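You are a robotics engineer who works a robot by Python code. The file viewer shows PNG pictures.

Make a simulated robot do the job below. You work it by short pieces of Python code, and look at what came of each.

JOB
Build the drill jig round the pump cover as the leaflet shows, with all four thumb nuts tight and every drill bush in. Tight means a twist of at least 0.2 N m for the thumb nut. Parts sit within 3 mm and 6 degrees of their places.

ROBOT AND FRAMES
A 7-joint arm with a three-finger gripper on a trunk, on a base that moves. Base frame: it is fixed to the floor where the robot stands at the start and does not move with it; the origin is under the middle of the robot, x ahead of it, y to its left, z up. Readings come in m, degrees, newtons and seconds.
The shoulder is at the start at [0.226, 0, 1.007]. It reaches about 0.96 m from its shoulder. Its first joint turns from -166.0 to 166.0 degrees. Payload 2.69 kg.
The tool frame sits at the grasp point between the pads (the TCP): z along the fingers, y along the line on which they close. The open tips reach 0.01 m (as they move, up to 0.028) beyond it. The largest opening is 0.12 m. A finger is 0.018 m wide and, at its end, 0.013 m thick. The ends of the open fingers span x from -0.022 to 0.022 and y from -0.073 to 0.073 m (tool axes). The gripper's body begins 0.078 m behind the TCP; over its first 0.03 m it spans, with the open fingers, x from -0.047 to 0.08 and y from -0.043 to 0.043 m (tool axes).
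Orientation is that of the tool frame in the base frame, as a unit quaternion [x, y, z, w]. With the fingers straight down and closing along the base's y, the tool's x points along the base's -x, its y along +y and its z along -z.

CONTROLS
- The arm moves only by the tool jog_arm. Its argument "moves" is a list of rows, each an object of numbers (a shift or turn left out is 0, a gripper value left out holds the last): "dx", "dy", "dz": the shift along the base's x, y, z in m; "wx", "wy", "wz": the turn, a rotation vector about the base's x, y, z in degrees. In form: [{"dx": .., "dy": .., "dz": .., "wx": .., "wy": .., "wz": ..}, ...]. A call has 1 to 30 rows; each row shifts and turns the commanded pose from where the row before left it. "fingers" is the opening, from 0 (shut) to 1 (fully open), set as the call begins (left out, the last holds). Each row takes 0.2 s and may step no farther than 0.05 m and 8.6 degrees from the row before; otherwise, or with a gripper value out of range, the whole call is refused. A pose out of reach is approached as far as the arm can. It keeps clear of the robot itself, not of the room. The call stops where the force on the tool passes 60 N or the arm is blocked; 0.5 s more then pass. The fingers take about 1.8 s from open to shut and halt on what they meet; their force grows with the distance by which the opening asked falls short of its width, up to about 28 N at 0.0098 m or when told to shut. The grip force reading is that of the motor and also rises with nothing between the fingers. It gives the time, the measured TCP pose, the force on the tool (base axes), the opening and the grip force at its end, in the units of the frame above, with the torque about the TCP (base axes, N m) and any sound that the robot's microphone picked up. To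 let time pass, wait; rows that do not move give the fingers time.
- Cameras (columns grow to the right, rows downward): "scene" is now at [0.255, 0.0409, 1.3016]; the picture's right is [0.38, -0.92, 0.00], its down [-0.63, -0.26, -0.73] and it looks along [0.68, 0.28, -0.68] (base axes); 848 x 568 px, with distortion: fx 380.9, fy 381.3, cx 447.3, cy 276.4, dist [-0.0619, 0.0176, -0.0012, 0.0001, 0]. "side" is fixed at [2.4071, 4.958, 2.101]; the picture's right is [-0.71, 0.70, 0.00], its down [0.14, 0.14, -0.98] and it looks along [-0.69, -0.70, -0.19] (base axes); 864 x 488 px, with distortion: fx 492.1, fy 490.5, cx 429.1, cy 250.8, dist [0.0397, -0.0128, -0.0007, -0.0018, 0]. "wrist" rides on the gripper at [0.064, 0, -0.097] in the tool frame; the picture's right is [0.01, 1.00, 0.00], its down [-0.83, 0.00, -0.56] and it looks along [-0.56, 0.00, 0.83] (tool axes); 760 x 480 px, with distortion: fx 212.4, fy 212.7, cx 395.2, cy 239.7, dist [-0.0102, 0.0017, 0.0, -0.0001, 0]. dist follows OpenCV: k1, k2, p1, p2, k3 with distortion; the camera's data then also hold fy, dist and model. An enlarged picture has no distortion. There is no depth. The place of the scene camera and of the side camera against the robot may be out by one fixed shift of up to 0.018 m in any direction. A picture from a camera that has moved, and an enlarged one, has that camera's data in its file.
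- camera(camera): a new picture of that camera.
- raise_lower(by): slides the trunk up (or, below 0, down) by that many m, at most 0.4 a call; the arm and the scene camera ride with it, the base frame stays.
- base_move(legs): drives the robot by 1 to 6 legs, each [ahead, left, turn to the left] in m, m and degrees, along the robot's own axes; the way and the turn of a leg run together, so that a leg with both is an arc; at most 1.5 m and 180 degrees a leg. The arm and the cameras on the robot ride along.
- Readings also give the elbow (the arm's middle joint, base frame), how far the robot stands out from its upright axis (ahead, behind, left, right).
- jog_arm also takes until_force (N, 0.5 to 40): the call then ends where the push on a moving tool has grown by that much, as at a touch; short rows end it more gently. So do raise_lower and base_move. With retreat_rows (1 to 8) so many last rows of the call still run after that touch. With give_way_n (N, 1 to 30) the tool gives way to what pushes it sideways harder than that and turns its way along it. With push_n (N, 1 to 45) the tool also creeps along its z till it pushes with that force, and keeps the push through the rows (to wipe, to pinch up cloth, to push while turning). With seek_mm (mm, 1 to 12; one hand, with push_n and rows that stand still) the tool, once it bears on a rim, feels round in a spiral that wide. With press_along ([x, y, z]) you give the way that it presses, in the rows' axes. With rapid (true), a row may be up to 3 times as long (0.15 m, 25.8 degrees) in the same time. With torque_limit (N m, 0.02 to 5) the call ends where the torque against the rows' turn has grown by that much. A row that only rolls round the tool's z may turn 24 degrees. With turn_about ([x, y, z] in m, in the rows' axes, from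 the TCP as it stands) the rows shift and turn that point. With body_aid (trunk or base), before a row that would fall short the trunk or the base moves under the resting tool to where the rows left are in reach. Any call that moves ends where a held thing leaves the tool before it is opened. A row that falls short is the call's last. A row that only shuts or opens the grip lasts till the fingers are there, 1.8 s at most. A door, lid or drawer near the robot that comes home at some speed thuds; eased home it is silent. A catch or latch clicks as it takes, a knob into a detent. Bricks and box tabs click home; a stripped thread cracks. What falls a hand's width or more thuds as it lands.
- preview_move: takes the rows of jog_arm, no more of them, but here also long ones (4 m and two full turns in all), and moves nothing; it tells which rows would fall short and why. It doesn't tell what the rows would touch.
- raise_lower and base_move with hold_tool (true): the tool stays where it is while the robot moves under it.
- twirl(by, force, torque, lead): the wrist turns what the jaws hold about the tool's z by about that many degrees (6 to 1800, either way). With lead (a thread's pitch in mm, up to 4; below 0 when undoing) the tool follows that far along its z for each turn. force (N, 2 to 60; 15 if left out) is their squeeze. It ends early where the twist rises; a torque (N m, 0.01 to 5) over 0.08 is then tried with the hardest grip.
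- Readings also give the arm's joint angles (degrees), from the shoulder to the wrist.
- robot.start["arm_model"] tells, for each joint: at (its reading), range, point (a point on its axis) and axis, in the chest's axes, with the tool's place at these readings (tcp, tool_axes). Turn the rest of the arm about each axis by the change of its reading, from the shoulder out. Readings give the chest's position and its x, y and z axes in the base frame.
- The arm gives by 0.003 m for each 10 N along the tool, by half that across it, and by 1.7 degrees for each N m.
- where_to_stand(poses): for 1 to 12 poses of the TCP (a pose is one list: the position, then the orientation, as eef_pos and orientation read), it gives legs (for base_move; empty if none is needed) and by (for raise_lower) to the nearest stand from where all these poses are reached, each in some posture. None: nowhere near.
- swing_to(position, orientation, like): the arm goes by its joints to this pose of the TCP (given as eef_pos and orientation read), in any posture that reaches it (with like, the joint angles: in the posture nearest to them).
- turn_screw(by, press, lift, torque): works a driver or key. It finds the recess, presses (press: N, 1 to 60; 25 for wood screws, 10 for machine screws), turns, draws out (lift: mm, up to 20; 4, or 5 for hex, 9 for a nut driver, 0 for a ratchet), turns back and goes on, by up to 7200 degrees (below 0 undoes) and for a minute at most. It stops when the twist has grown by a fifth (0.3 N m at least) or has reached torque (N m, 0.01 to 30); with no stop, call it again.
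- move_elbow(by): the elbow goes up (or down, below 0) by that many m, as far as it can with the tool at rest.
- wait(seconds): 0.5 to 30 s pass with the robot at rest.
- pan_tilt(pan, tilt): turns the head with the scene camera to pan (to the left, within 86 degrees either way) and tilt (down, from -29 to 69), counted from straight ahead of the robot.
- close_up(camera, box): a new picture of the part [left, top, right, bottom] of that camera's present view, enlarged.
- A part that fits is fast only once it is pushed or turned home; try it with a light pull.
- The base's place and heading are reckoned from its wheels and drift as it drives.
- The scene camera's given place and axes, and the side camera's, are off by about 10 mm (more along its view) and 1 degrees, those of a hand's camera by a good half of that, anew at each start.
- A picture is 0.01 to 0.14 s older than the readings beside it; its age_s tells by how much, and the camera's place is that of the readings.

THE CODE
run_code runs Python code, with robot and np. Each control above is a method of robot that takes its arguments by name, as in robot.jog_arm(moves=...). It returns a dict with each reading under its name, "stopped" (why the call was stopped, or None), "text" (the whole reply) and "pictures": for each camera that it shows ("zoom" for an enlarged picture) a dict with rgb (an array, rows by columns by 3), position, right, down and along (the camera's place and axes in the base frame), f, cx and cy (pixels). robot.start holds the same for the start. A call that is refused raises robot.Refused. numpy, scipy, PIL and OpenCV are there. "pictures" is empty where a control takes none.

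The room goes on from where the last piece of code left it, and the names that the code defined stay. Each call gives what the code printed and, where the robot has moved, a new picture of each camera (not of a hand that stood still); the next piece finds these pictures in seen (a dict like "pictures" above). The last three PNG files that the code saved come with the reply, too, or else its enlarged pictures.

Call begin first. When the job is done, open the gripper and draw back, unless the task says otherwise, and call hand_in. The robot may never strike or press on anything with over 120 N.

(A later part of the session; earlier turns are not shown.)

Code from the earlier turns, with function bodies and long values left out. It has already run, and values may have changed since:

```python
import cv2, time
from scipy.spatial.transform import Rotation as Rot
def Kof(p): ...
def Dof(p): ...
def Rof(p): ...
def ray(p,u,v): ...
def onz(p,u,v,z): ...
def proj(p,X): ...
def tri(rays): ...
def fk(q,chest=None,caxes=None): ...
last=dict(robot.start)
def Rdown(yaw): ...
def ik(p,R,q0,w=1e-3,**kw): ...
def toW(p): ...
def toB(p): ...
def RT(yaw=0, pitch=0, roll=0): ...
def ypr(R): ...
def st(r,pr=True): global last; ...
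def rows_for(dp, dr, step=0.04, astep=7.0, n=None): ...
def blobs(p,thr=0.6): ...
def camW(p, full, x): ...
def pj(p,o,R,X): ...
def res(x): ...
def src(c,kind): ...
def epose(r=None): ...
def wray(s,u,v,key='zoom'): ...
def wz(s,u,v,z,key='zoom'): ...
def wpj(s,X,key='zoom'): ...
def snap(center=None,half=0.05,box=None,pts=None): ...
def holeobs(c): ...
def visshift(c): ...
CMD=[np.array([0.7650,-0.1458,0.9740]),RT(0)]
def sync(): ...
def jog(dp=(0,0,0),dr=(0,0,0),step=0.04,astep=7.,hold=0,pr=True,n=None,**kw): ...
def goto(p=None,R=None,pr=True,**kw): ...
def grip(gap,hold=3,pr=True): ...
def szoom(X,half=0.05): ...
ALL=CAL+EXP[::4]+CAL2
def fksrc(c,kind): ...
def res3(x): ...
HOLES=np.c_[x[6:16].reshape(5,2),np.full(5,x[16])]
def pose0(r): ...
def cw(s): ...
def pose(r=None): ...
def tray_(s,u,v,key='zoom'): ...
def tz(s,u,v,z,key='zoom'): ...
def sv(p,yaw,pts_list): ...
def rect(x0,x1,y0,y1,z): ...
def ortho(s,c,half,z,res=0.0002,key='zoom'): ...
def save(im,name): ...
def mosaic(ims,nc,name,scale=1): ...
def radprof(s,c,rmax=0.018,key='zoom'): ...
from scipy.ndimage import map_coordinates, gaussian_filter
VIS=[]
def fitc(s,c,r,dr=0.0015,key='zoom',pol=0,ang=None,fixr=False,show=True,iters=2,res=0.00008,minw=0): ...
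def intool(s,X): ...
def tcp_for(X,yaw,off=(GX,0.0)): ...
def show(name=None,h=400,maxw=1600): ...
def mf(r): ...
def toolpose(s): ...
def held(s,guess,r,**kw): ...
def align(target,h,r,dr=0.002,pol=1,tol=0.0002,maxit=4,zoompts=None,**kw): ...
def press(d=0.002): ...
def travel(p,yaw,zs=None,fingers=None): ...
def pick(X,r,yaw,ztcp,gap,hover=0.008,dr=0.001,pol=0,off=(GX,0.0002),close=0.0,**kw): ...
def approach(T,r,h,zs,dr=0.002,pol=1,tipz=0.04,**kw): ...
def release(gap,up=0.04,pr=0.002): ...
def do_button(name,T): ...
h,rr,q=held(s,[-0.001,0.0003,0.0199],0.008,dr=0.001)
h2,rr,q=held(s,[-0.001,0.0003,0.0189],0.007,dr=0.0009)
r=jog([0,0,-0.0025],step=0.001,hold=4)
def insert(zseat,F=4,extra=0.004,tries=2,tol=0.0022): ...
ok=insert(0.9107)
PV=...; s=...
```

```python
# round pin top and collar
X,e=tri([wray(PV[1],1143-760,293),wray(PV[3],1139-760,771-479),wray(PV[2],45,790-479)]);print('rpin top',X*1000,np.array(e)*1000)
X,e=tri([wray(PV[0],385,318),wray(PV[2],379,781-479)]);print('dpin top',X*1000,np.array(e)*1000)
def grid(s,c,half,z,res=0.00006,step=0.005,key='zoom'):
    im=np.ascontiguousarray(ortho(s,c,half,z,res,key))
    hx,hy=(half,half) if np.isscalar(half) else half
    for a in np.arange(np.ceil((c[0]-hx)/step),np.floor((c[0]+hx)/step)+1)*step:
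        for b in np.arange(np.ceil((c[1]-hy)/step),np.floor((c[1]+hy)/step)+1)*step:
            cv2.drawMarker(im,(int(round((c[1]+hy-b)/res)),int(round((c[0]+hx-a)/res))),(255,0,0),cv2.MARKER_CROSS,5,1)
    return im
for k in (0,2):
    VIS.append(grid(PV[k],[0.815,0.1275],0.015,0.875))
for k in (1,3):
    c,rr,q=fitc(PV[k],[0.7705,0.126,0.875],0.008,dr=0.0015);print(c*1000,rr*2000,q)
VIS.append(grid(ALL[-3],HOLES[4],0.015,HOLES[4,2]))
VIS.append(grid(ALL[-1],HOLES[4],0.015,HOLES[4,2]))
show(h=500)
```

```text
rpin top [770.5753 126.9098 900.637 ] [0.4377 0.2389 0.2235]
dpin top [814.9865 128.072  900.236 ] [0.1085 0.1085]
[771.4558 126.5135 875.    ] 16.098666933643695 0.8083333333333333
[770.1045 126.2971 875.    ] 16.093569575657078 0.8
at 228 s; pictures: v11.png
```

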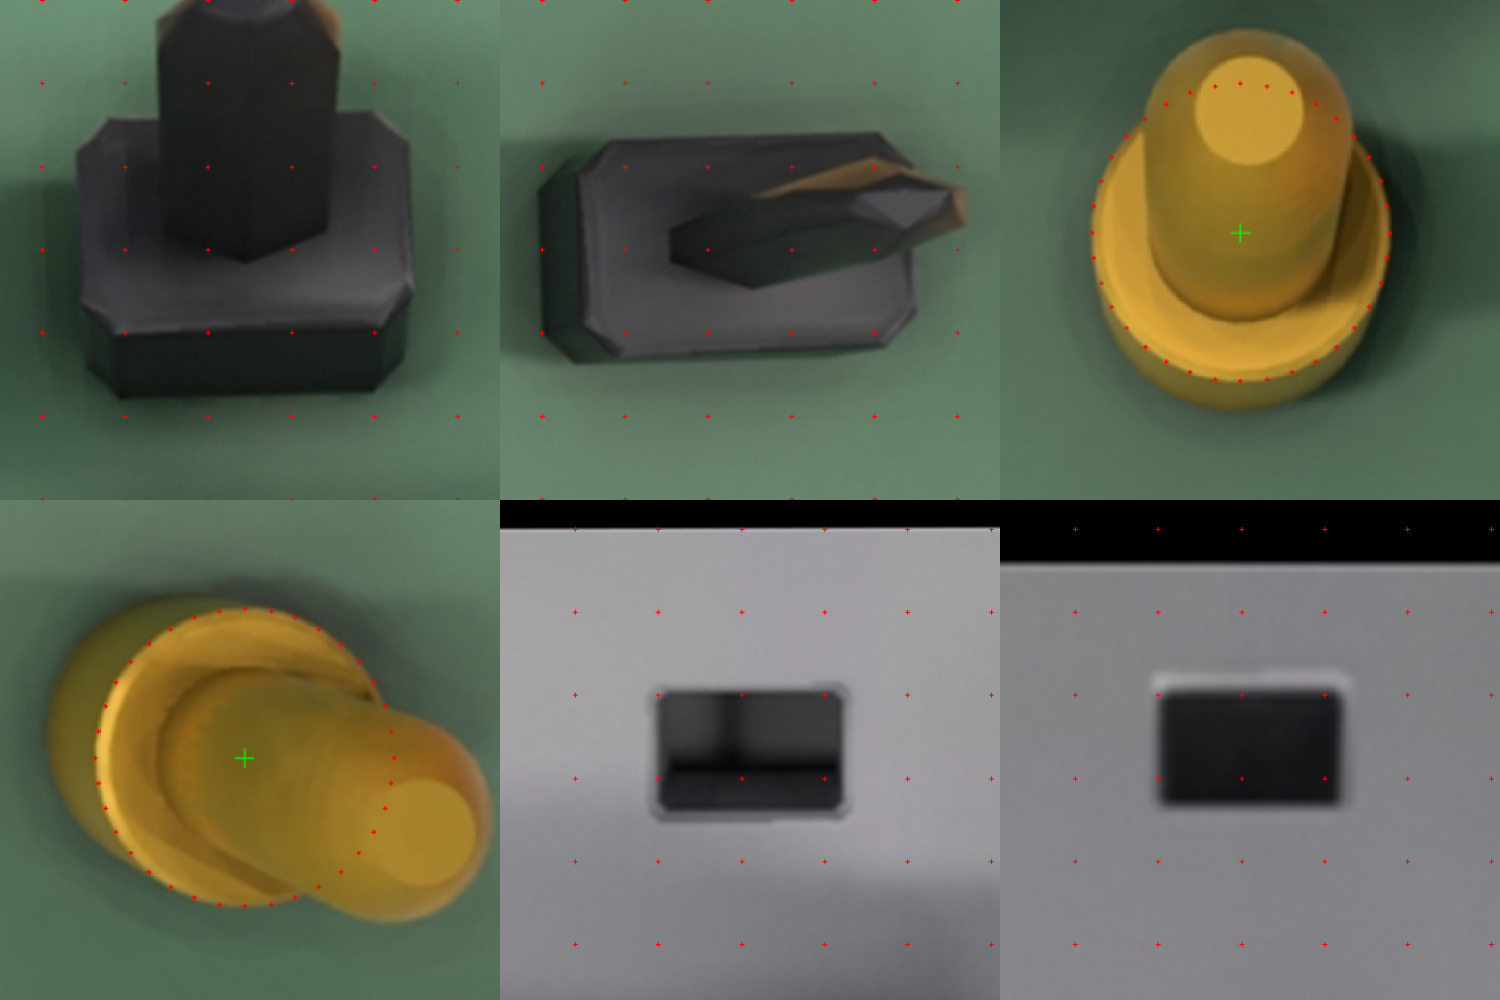

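```python
try:
    h,s=pick([0.7705,0.1264,0.8753],0.008,-90,0.8962,0.028)
    VIS.append(s['zoom']['rgb'])
    jog([0,0,0.024],step=0.003,pr=False)
    T=HOLES[0]
    travel(tcp_for(T,20,h),20)
    print(last['joint angles'])
    goto([CMD[0][0],CMD[0][1],0.96],hold=3)
    s=snap(pts=np.array([T+[-0.015,0,0],CMD[0]+[0.015,0,0.0]]))
    h1,rr,q=held(s,h,0.008,dr=0.001);print('held',h1*1000,rr*2000,q)
    h2,rr,q=held(s,h+[0,0,-0.0253],0.0025,dr=0.0012);print('top',h2*1000,rr*2000,q)
    VIS.append(s['zoom']['rgb'])
    VIS.append(szoom(CMD[0]+[0,0,-0.03],0.04)['rgb'])
finally: show(h=300)
```

```text
pick [770.7 125.9 875.3] dia 15.8 q 0.61 d [ 0.67 -0.1 ]
t232 p [770.8 126.5 896.1] ypr [-89.98  -0.16   0.02] F [ 0.5 -0.   0. ] M [ 0.02 -0.03 -0.01] gap 0.028 gf 0.1 | mean force: [-0.29, 0.27, -0.52]
t234 p [770.8 126.5 896.1] ypr [-89.98  -0.16   0.02] F [-0.6 -0.5  0.1] M [-0.02  0.01 -0.01] gap 0.0147 gf 28.0 | mean force: [-0.51, -0.02, 0.18]
 held [-0.91  0.27 20.84] dia 15.8 q 0.56
[81.7, 107.0, -60.5, 117.6, -60.6, 106.4, -155.1]
t242 p [ 707.7 -146.8  958.8] ypr [19.85 -0.11 -0.28] F [-0.2 -0.1  0.1] M [0.01 0.01 0.01] gap 0.0147 gf 28.0 | mean force: [0.01, 0.11, -0.87]
held [-1.276   0.4394 20.8426] 16.373275165476127 0.44166666666666665
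top [-0.0789  0.5628 -4.4604] 4.9331778737068745 0.8416666666666667
at 242 s; pictures: scene, wrist, side, v12.png
```

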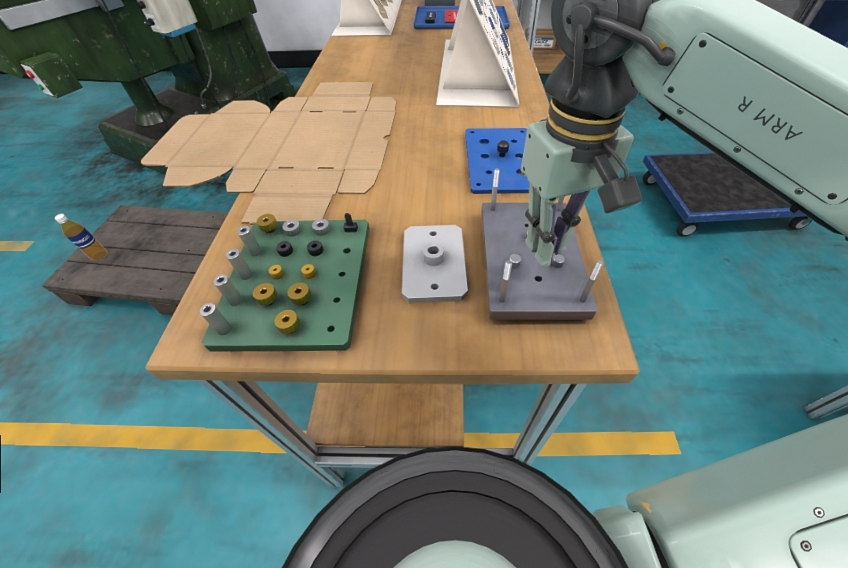

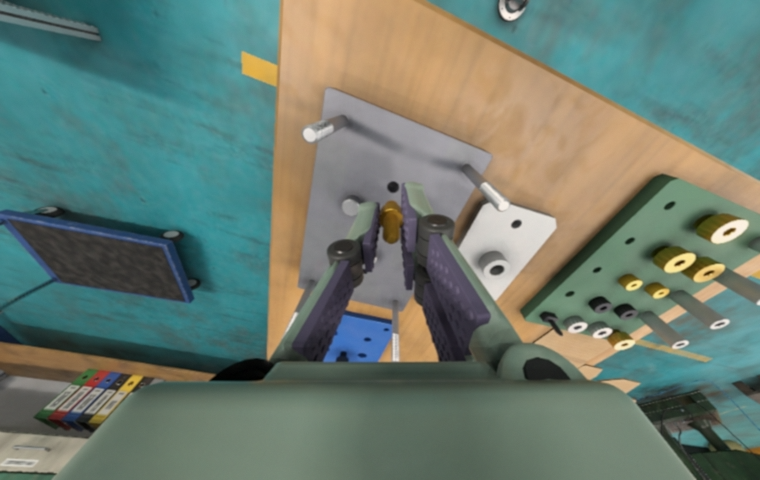

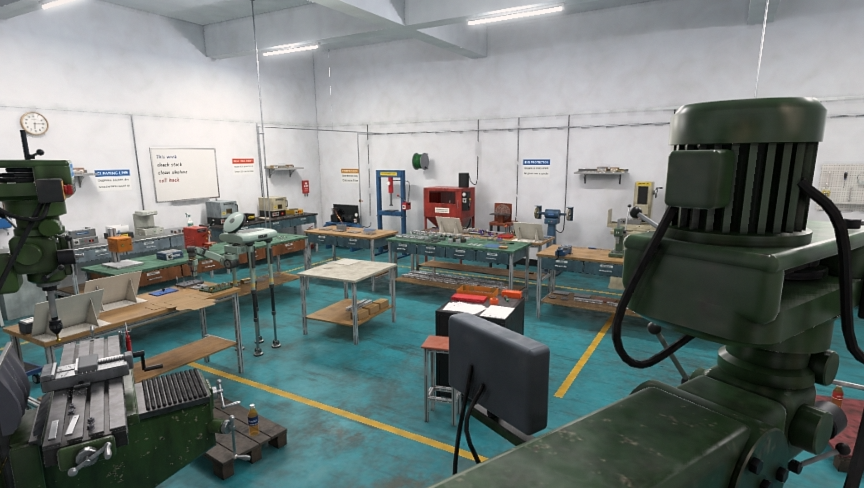

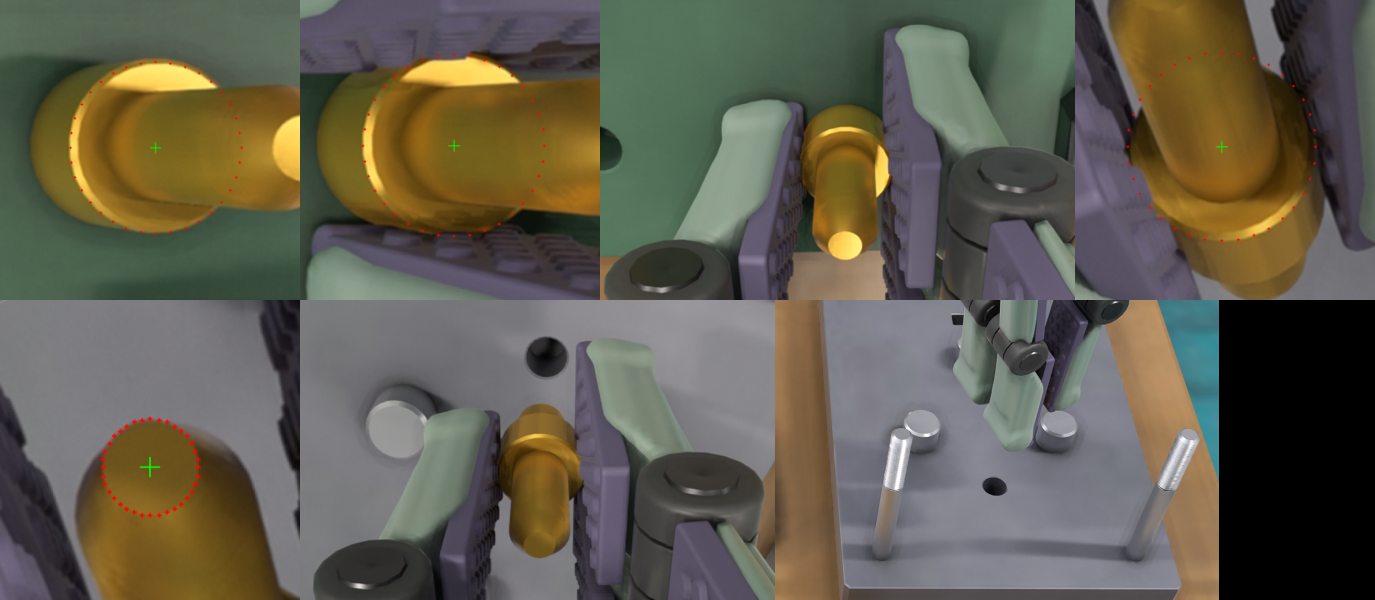

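```python
try:
    approach(T,0.0054,[-0.0012,0.0003],[0.957,0.944,0.926])
    ok=insert(0.9097)
    if ok: release(0.022,up=0.05)
    s=snap(T,0.04);VIS.append(s['zoom']['rgb'])
finally: show(h=300)
```

```text
align [ 707.9 -146.5  879.4] dia 10.2 q 0.82 d [-1.3   0.47]
 align [ 707.9 -145.9  879.4] dia 10.1 q 0.85 d [0.59 0.02]
t248 p [ 707.  -147.1  920.1] ypr [19.72 -0.19 -0.27] F [ 1.2  0.3 -0.5] M [-0.03 -0.01  0.  ] gap 0.0147 gf 28.1 | stopped in row 9: the force on the tool changed by as much as was asked; the commanded pose now lies on the row's line, as far along as the tool got
 insert z 920.1 want 909.7 False
t249 p [ 707.2 -146.8  918.8] ypr [20.16 -0.29 -0.21] F [ 2.2 -0.1 -0.1] M [ 0.03 -0.11  0.01] gap 0.0147 gf 28.2 | mean force: [3.04, 1.18, 0.85]
t252 p [ 707.5 -147.   909.1] ypr [20.16  0.03 -0.18] F [1.9 0.5 0.7] M [-0.01 -0.03  0.02] gap 0.0147 gf 27.9 | stopped in row 12: the force on the tool changed by as much as was asked; the commanded pose now lies on the row's line, as far along as the tool got
 insert z 909.1 want 909.7 True
t253 p [ 707.2 -146.6  909.1] ypr [20.25 -0.18 -0.21] F [2.8 0.9 4.6] M [ 0.02 -0.08  0.01] gap 0.0147 gf 27.3 | mean force: [3.07, 0.56, 5.28]
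at 257 s; pictures: scene, wrist, side, v13.png
```

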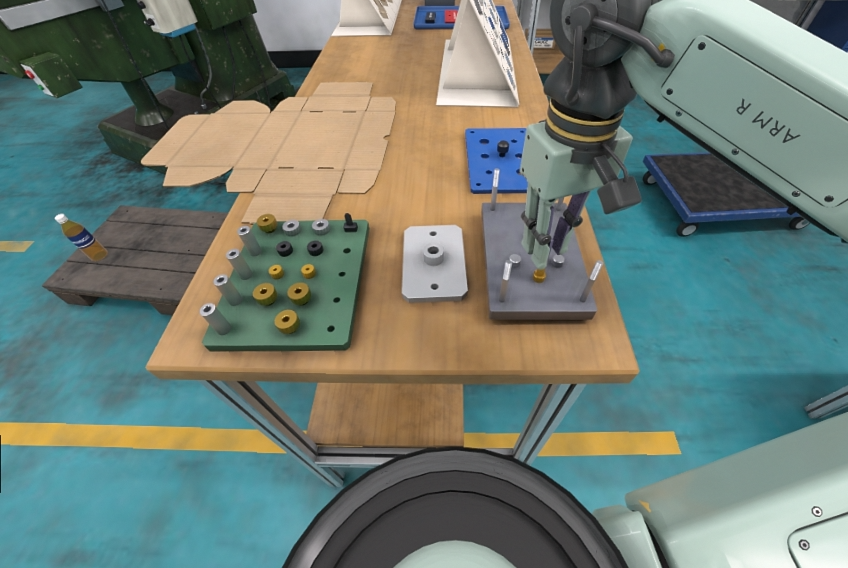

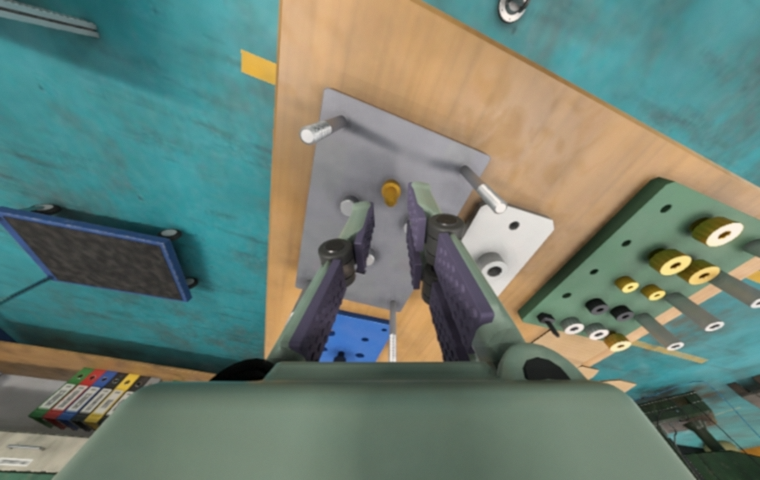

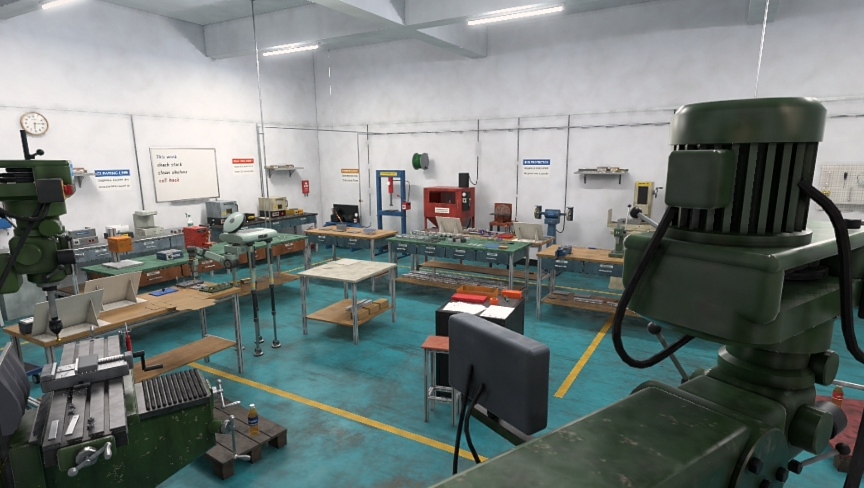

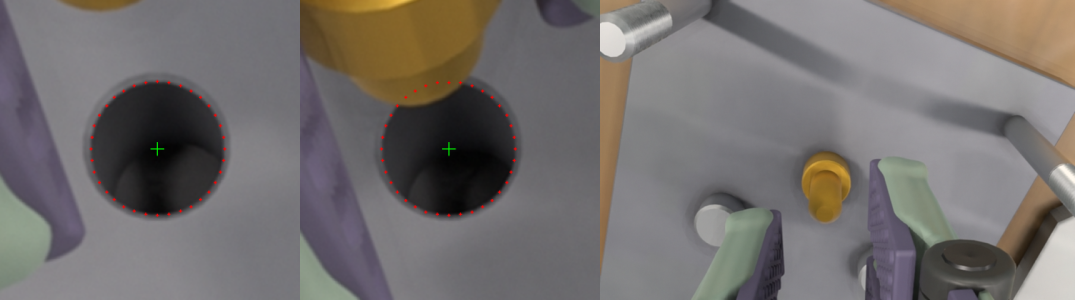

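```python
def overlay(s,c,half,z,polys,res=0.00006,key='zoom'):
    im=np.ascontiguousarray(ortho(s,c,half,z,res,key))
    hx,hy=(half,half) if np.isscalar(half) else half
    for P_ in polys:
        for k in range(len(P_)):
            a,b=np.array(P_[k][:2]),np.array(P_[(k+1)%len(P_)][:2])
            for t in np.linspace(0,1,max(2,int(np.linalg.norm(b-a)/res/12))):
                q=a+(b-a)*t;cv2.circle(im,(int(round((c[1]+hy-q[1])/res)),int(round((c[0]+hx-q[0])/res))),1,(255,0,0),-1)
    return im
def rpoly(c,lx,ly,yaw,ch=0):
    R=Rot.from_euler('z',yaw,degrees=True).as_matrix()[:2,:2];a,b=lx/2,ly/2
    pts=[(a,b-ch),(a-ch,b),(-a+ch,b),(-a,b-ch),(-a,-b+ch),(-a+ch,-b),(a-ch,-b),(a,-b+ch)]
    return [np.array(c[:2])+R@np.array(p) for p in pts]
DP=np.array([0.8156,0.1277,0.8753])
p=tcp_for(DP,1.7,(-0.0007,0))
travel(p,1.7,fingers=0.030)
p[2]=0.912;goto(p,hold=3)
s=snap(DP,0.02)
P,Rt=toolpose(s);g=P+Rt@[-0.0007,0,P[2]-0.8753]
print(g*1000)
VIS.append(overlay(s,g,0.015,0.8753,[rpoly(g,0.013,0.020,1.7,0.002)]));VIS.append(s['zoom']['rgb']);show(h=500)
```

```text
t261 p [814.2 129.3 911.1] ypr [ 1.62 -0.02  0.26] F [-0.2 -0.6 -0.4] M [0.01 0.04 0.03] gap 0.0294 gf 0.0 | mean force: [0.38, 0.01, -0.99]
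[814.9232 129.4498 875.3007]
at 261 s; pictures: scene, wrist, side, v14.png
```

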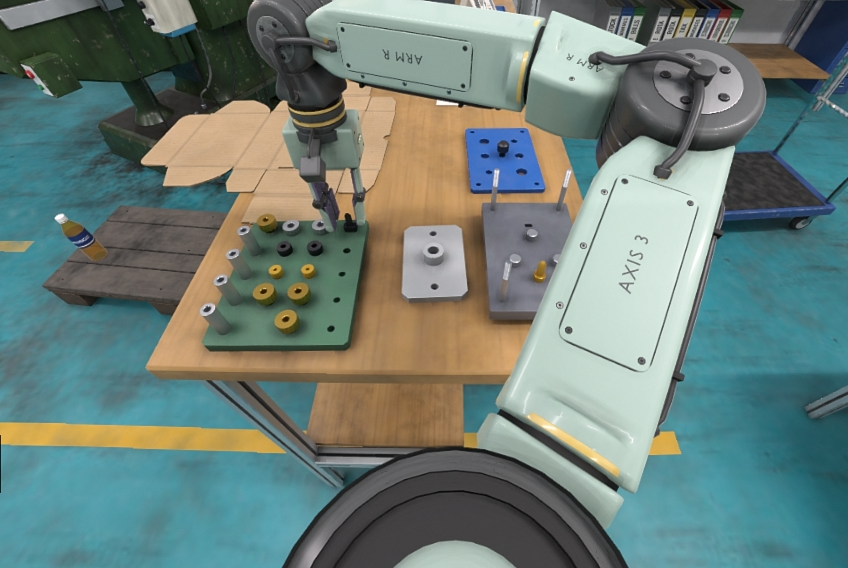

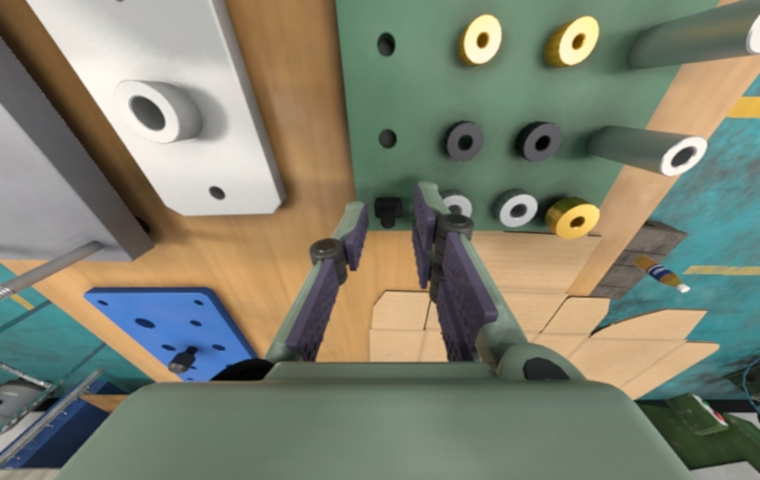

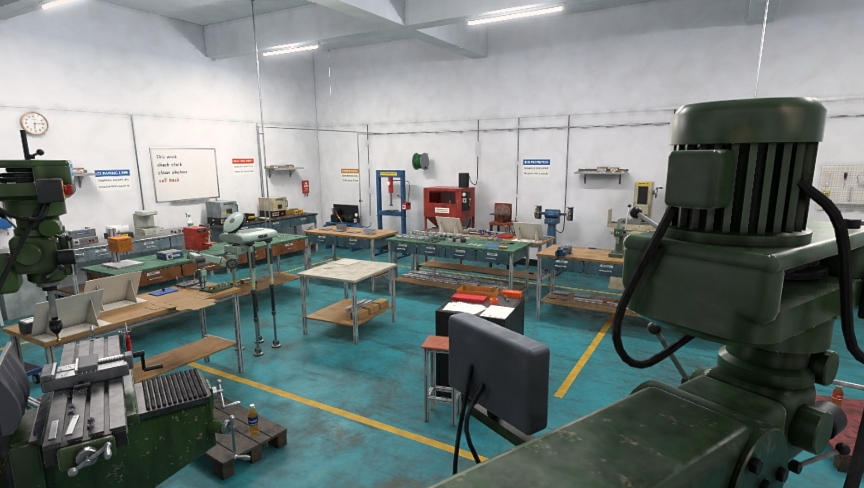

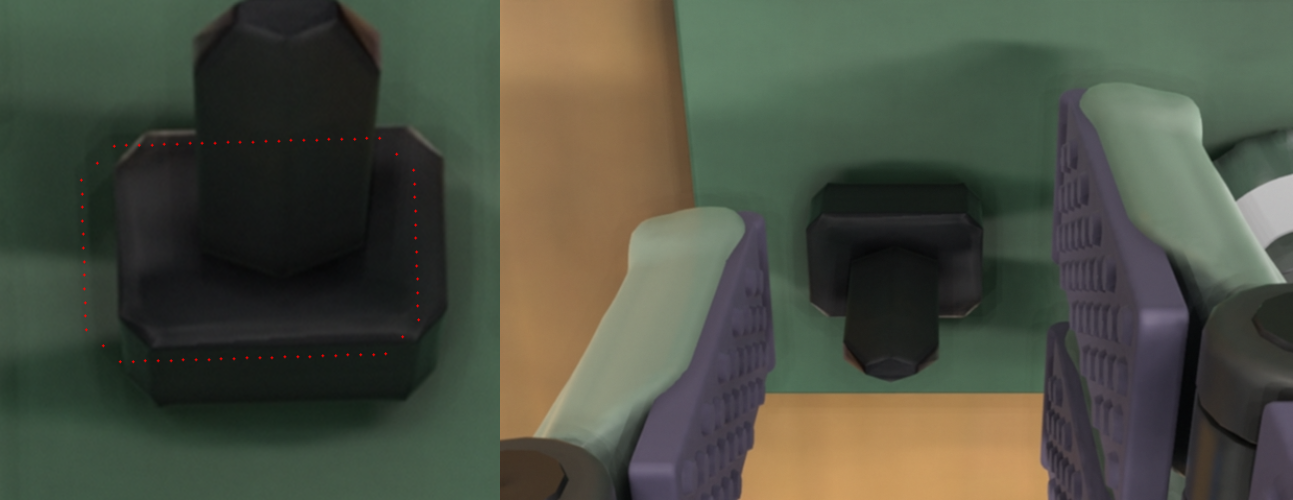

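```python
r=jog([0.0009,-0.0018,0.8962-CMD[0][2]],step=0.004,until_force=5,hold=2)
assert not r['stopped']
def viewheld(hz,poly,guess=(-0.0007,0),half=0.015):
    P,Rt=pose();g=P+Rt@[guess[0],guess[1],hz]
    s=snap(g,0.02);P,Rt=toolpose(s);g=P+Rt@[guess[0],guess[1],hz]
    VIS.append(overlay(s,g,half,g[2],[poly(g,ypr(Rt)[0])]));return s
dpoly=lambda g,y:rpoly(g,0.013,0.020,y,0.002)
s=viewheld(0.0209,dpoly)
r=grip(0.0,hold=5)
s=viewheld(0.0209,dpoly)
jog([0,0,0.024],step=0.003,hold=2)
s=viewheld(0.0209,dpoly);VIS.append(s['zoom']['rgb']);show(h=500)
```

```text
t263 p [815.1 126.6 895.5] ypr [ 1.64 -0.01  0.17] F [0.3 0.1 0.2] M [ 0.03 -0.02  0.01] gap 0.0294 gf 0.1 | mean force: [0.15, -0.27, -0.6]
t264 p [815.2 126.9 895.5] ypr [ 1.64 -0.05  0.26] F [-0.3  0.7 -0.1] M [ 0.01 -0.    0.  ] gap 0.0201 gf 28.1 | mean force: [-0.06, 0.33, -0.09]
t266 p [814.6 126.  919. ] ypr [1.63 0.01 0.23] F [0.4 1.  0.1] M [0.   0.01 0.01] gap 0.0201 gf 27.8 | mean force: [0.07, -0.01, -0.32]
at 267 s; pictures: scene, wrist, side, v15.png
```

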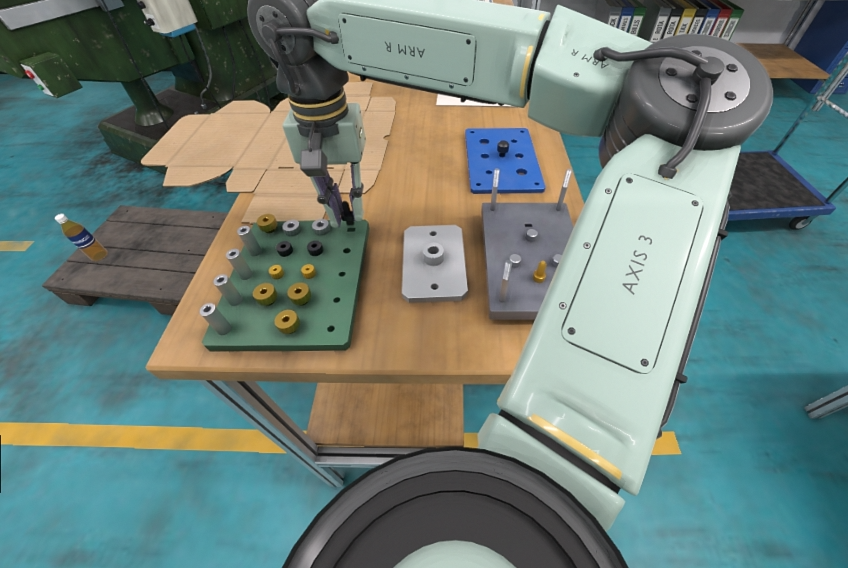

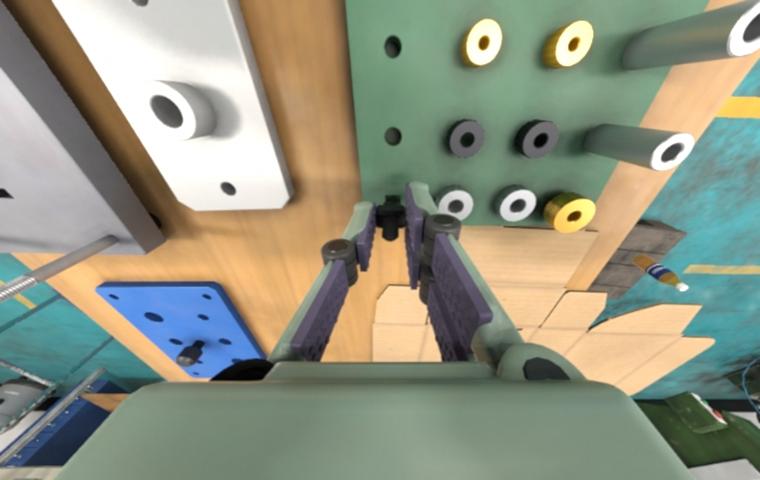

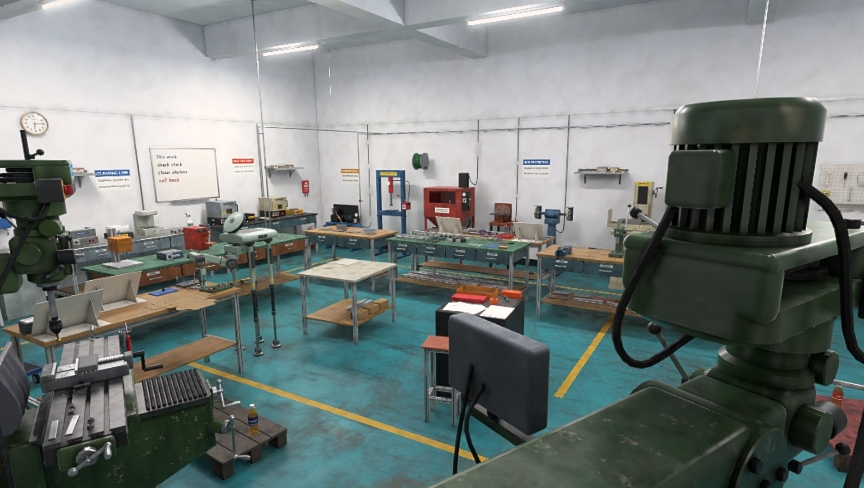

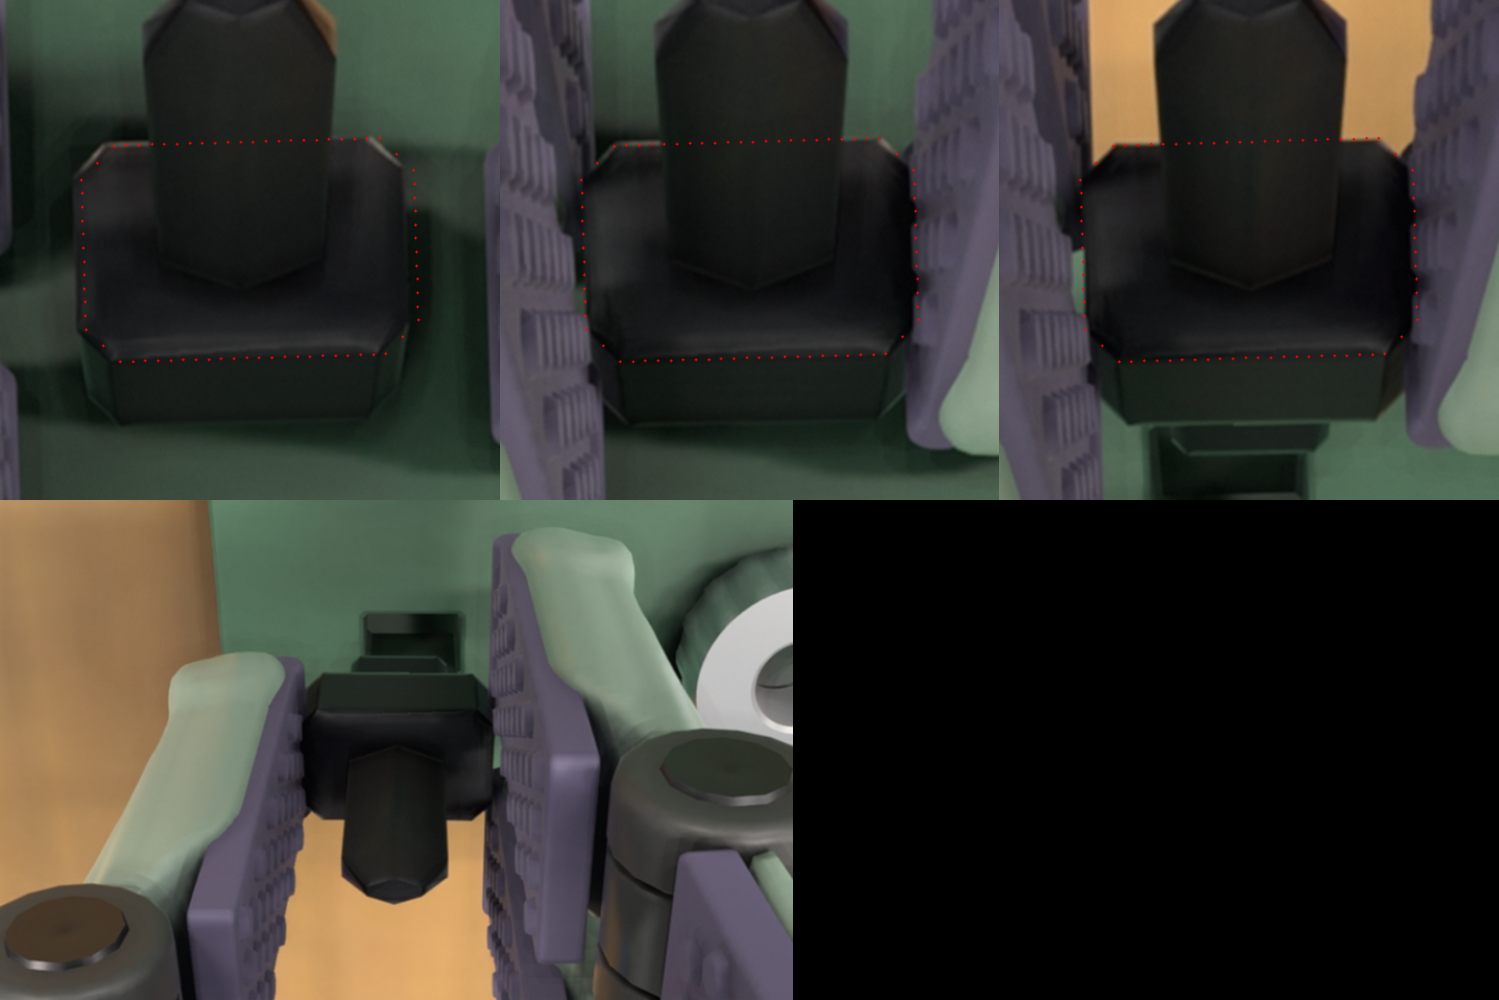

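```python
def fitpoly(s,c,poly,z,search=0.002,res=0.00006,half=0.014,pol=1,key='zoom',use=None):
    im=ortho(s,c,half,z,res,key);g=gaussian_filter(im.astype(float).sum(2),1.5);gi,gj=np.gradient(g)
    pts=[];nr=[]
    for k in range(len(poly)):
        if use is not None and k not in use: continue
        a,b=np.array(poly[k]),np.array(poly[(k+1)%len(poly)]);L=np.linalg.norm(b-a)
        if L<0.001: continue
        n=np.array([(b-a)[1],-(b-a)[0]])/L
        for t in np.linspace(.1,.9,int(L/0.0003)): pts.append(a+(b-a)*t);nr.append(n)
    pts=np.array(pts);nr=np.array(nr);best=None
    for dx in np.arange(-search,search,res):
        for dy in np.arange(-search,search,res):
            I=(c[0]+half-pts[:,0]-dx)/res;J=(c[1]+half-pts[:,1]-dy)/res
            v=-(map_coordinates(gi,[I,J],order=1)*nr[:,0]+map_coordinates(gj,[I,J],order=1)*nr[:,1])
            sc=np.sqrt(np.maximum(pol*v,0)).mean() if pol else np.sqrt(np.abs(v)).mean()
            if best is None or sc>best[0]: best=(sc,dx,dy)
    d=np.array(best[1:])
    VIS.append(overlay(s,c,half,z,[[q+d for q in poly]],res,key))
    return np.array([c[0]+d[0],c[1]+d[1],z]),best[0]
T=HOLES[4];h=np.array([-0.0005,0.0,0.04])
travel(tcp_for(T,0.3,h),0.3)
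goto([CMD[0][0],CMD[0][1],0.957],hold=3)
for zn in (0.945,0.926):
    s=snap(pts=np.array([T+[-0.015,0,0],CMD[0]+[0.0,0,-0.02]]))
    c,q=fitpoly(s,T,rpoly(T,0.0072,0.0112,0.3),T[2]-0.0004,half=0.01)
    P,Rt=toolpose(s);d=c-(P+Rt@h);d[2]=0;print(c*1000,q,d*1000,ypr(Rt))
    assert np.linalg.norm(d)<0.003
    d[2]=zn-CMD[0][2];jog(d,step=0.006,hold=3)
s=snap(T,0.02);VIS.append(s['zoom']['rgb']);show()
```

```text
t270 p [ 810.1 -145.4  955.8] ypr [0.34 0.18 0.01] F [ 0.2 -0.1 -1.8] M [-0.01  0.04 -0.01] gap 0.0201 gf 27.9 | mean force: [-0.12, 0.25, -0.86]
[ 811.7656 -145.8238  878.9937] 5.674508229572994 [ 1.3162 -0.4798  0.    ] [0.3387 0.1811 0.0115]
t272 p [ 811.1 -144.9  944. ] ypr [0.44 0.24 0.01] F [ 0.1 -0.  -0.3] M [-0.   -0.02  0.02] gap 0.0201 gf 28.1 | mean force: [0.05, -0.38, -0.16]
[ 811.5256 -145.1638  878.9937] 5.118386178557904 [ 0.078  -0.2332  0.    ] [0.4439 0.2421 0.0136]
t273 p [ 811.1 -145.9  925.7] ypr [0.43 0.22 0.  ] F [ 0.4 -0.4 -0.5] M [-0.02 -0.01  0.  ] gap 0.0201 gf 28.1 | mean force: [0.26, 0.15, -0.43]
at 273 s; pictures: scene, wrist, side, v16.png
```

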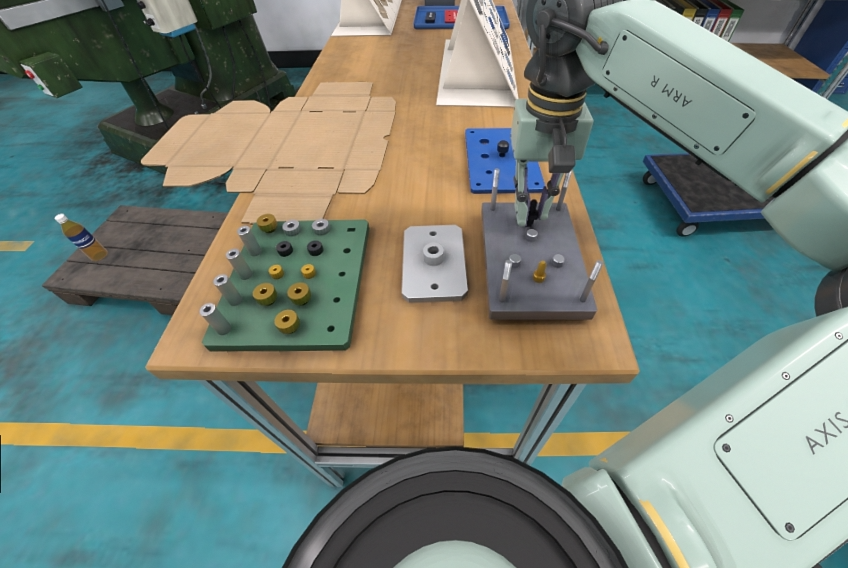

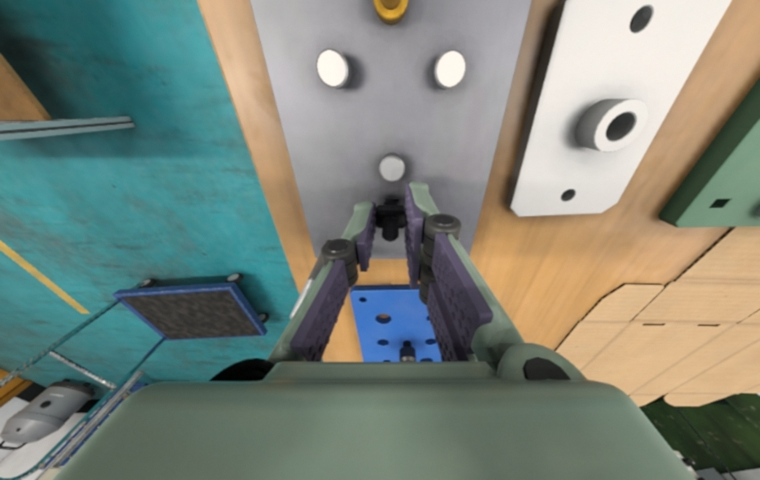

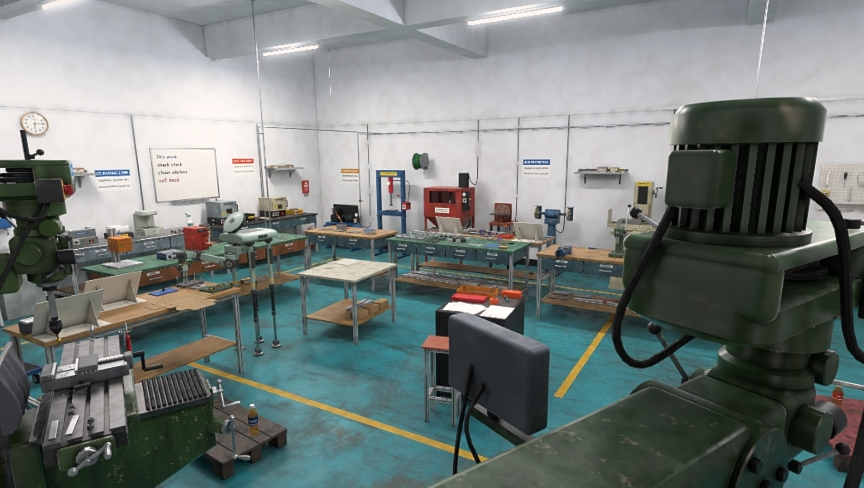

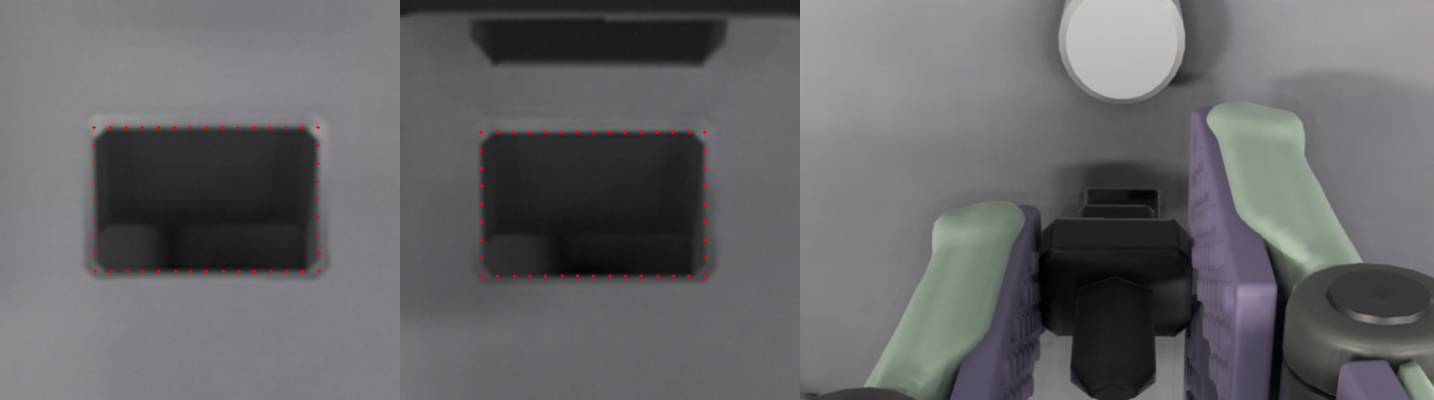

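```python
ok=insert(0.9088)
if ok:
    release(0.027,up=0.06)
    goto([0.78,-0.146,1.0],hold=3,fingers=0.8)
    BV=[snap(pts=np.array(rect(0.66,0.86,-0.2,-0.09,0.88)+rect(0.66,0.86,-0.2,-0.09,0.96)))]
    goto([0.76,-0.146,1.01],RT(-90),hold=3)
    BV.append(snap(pts=np.array(rect(0.66,0.86,-0.2,-0.09,0.88)+rect(0.66,0.86,-0.2,-0.09,0.96))))
    for s in BV: VIS.append(s['zoom']['rgb'])
    VIS.append(szoom(HOLES.mean(0),0.08)['rgb'])
    show(h=479)
```

```text
t275 p [ 811.5 -145.7  920.2] ypr [ 0.43  0.23 -0.01] F [0.2 1.2 0.8] M [0.02 0.01 0.  ] gap 0.0201 gf 27.8 | stopped in row 8: the force on the tool changed by as much as was asked; the commanded pose now lies on the row's line, as far along as the tool got
 insert z 920.2 want 908.8 False
t277 p [ 811.5 -145.5  918.4] ypr [0.45 0.14 0.08] F [-0.8  0.6 -0.7] M [0.02 0.03 0.06] gap 0.0201 gf 27.7 | mean force: [-0.26, 0.7, -0.17]
t280 p [ 811.5 -146.2  910.1] ypr [0.35 0.18 0.01] F [-0.1  0.9  1. ] M [ 0.05  0.01 -0.01] gap 0.0201 gf 27.8 | stopped in row 12: the force on the tool changed by as much as was asked; the commanded pose now lies on the row's line, as far along as the tool got
 insert z 910.1 want 908.8 True
t281 p [ 811.4 -145.4  909.5] ypr [0.44 0.15 0.15] F [0.  0.1 4. ] M [ 0.04 -0.03  0.02] gap 0.0201 gf 28.3 | mean force: [0.45, 0.29, 4.88]
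t286 p [ 779.3 -146.7  999.8] ypr [0.06 0.17 0.05] F [ 0.2 -0.5  0.9] M [ 0.01 -0.    0.03] gap 0.0965 gf 0.1 | mean force: [-0.45, -0.02, 0.13]
t289 p [ 759.5 -146.5 1010.4] ypr [-90.17  -0.32   0.13] F [ 0.6  0.1 -0.2] M [0.01 0.02 0.  ] gap 0.0965 gf 0.1 | mean force: [0.0, 0.14, -0.2]
at 289 s; pictures: scene, wrist, side, v17.png
```

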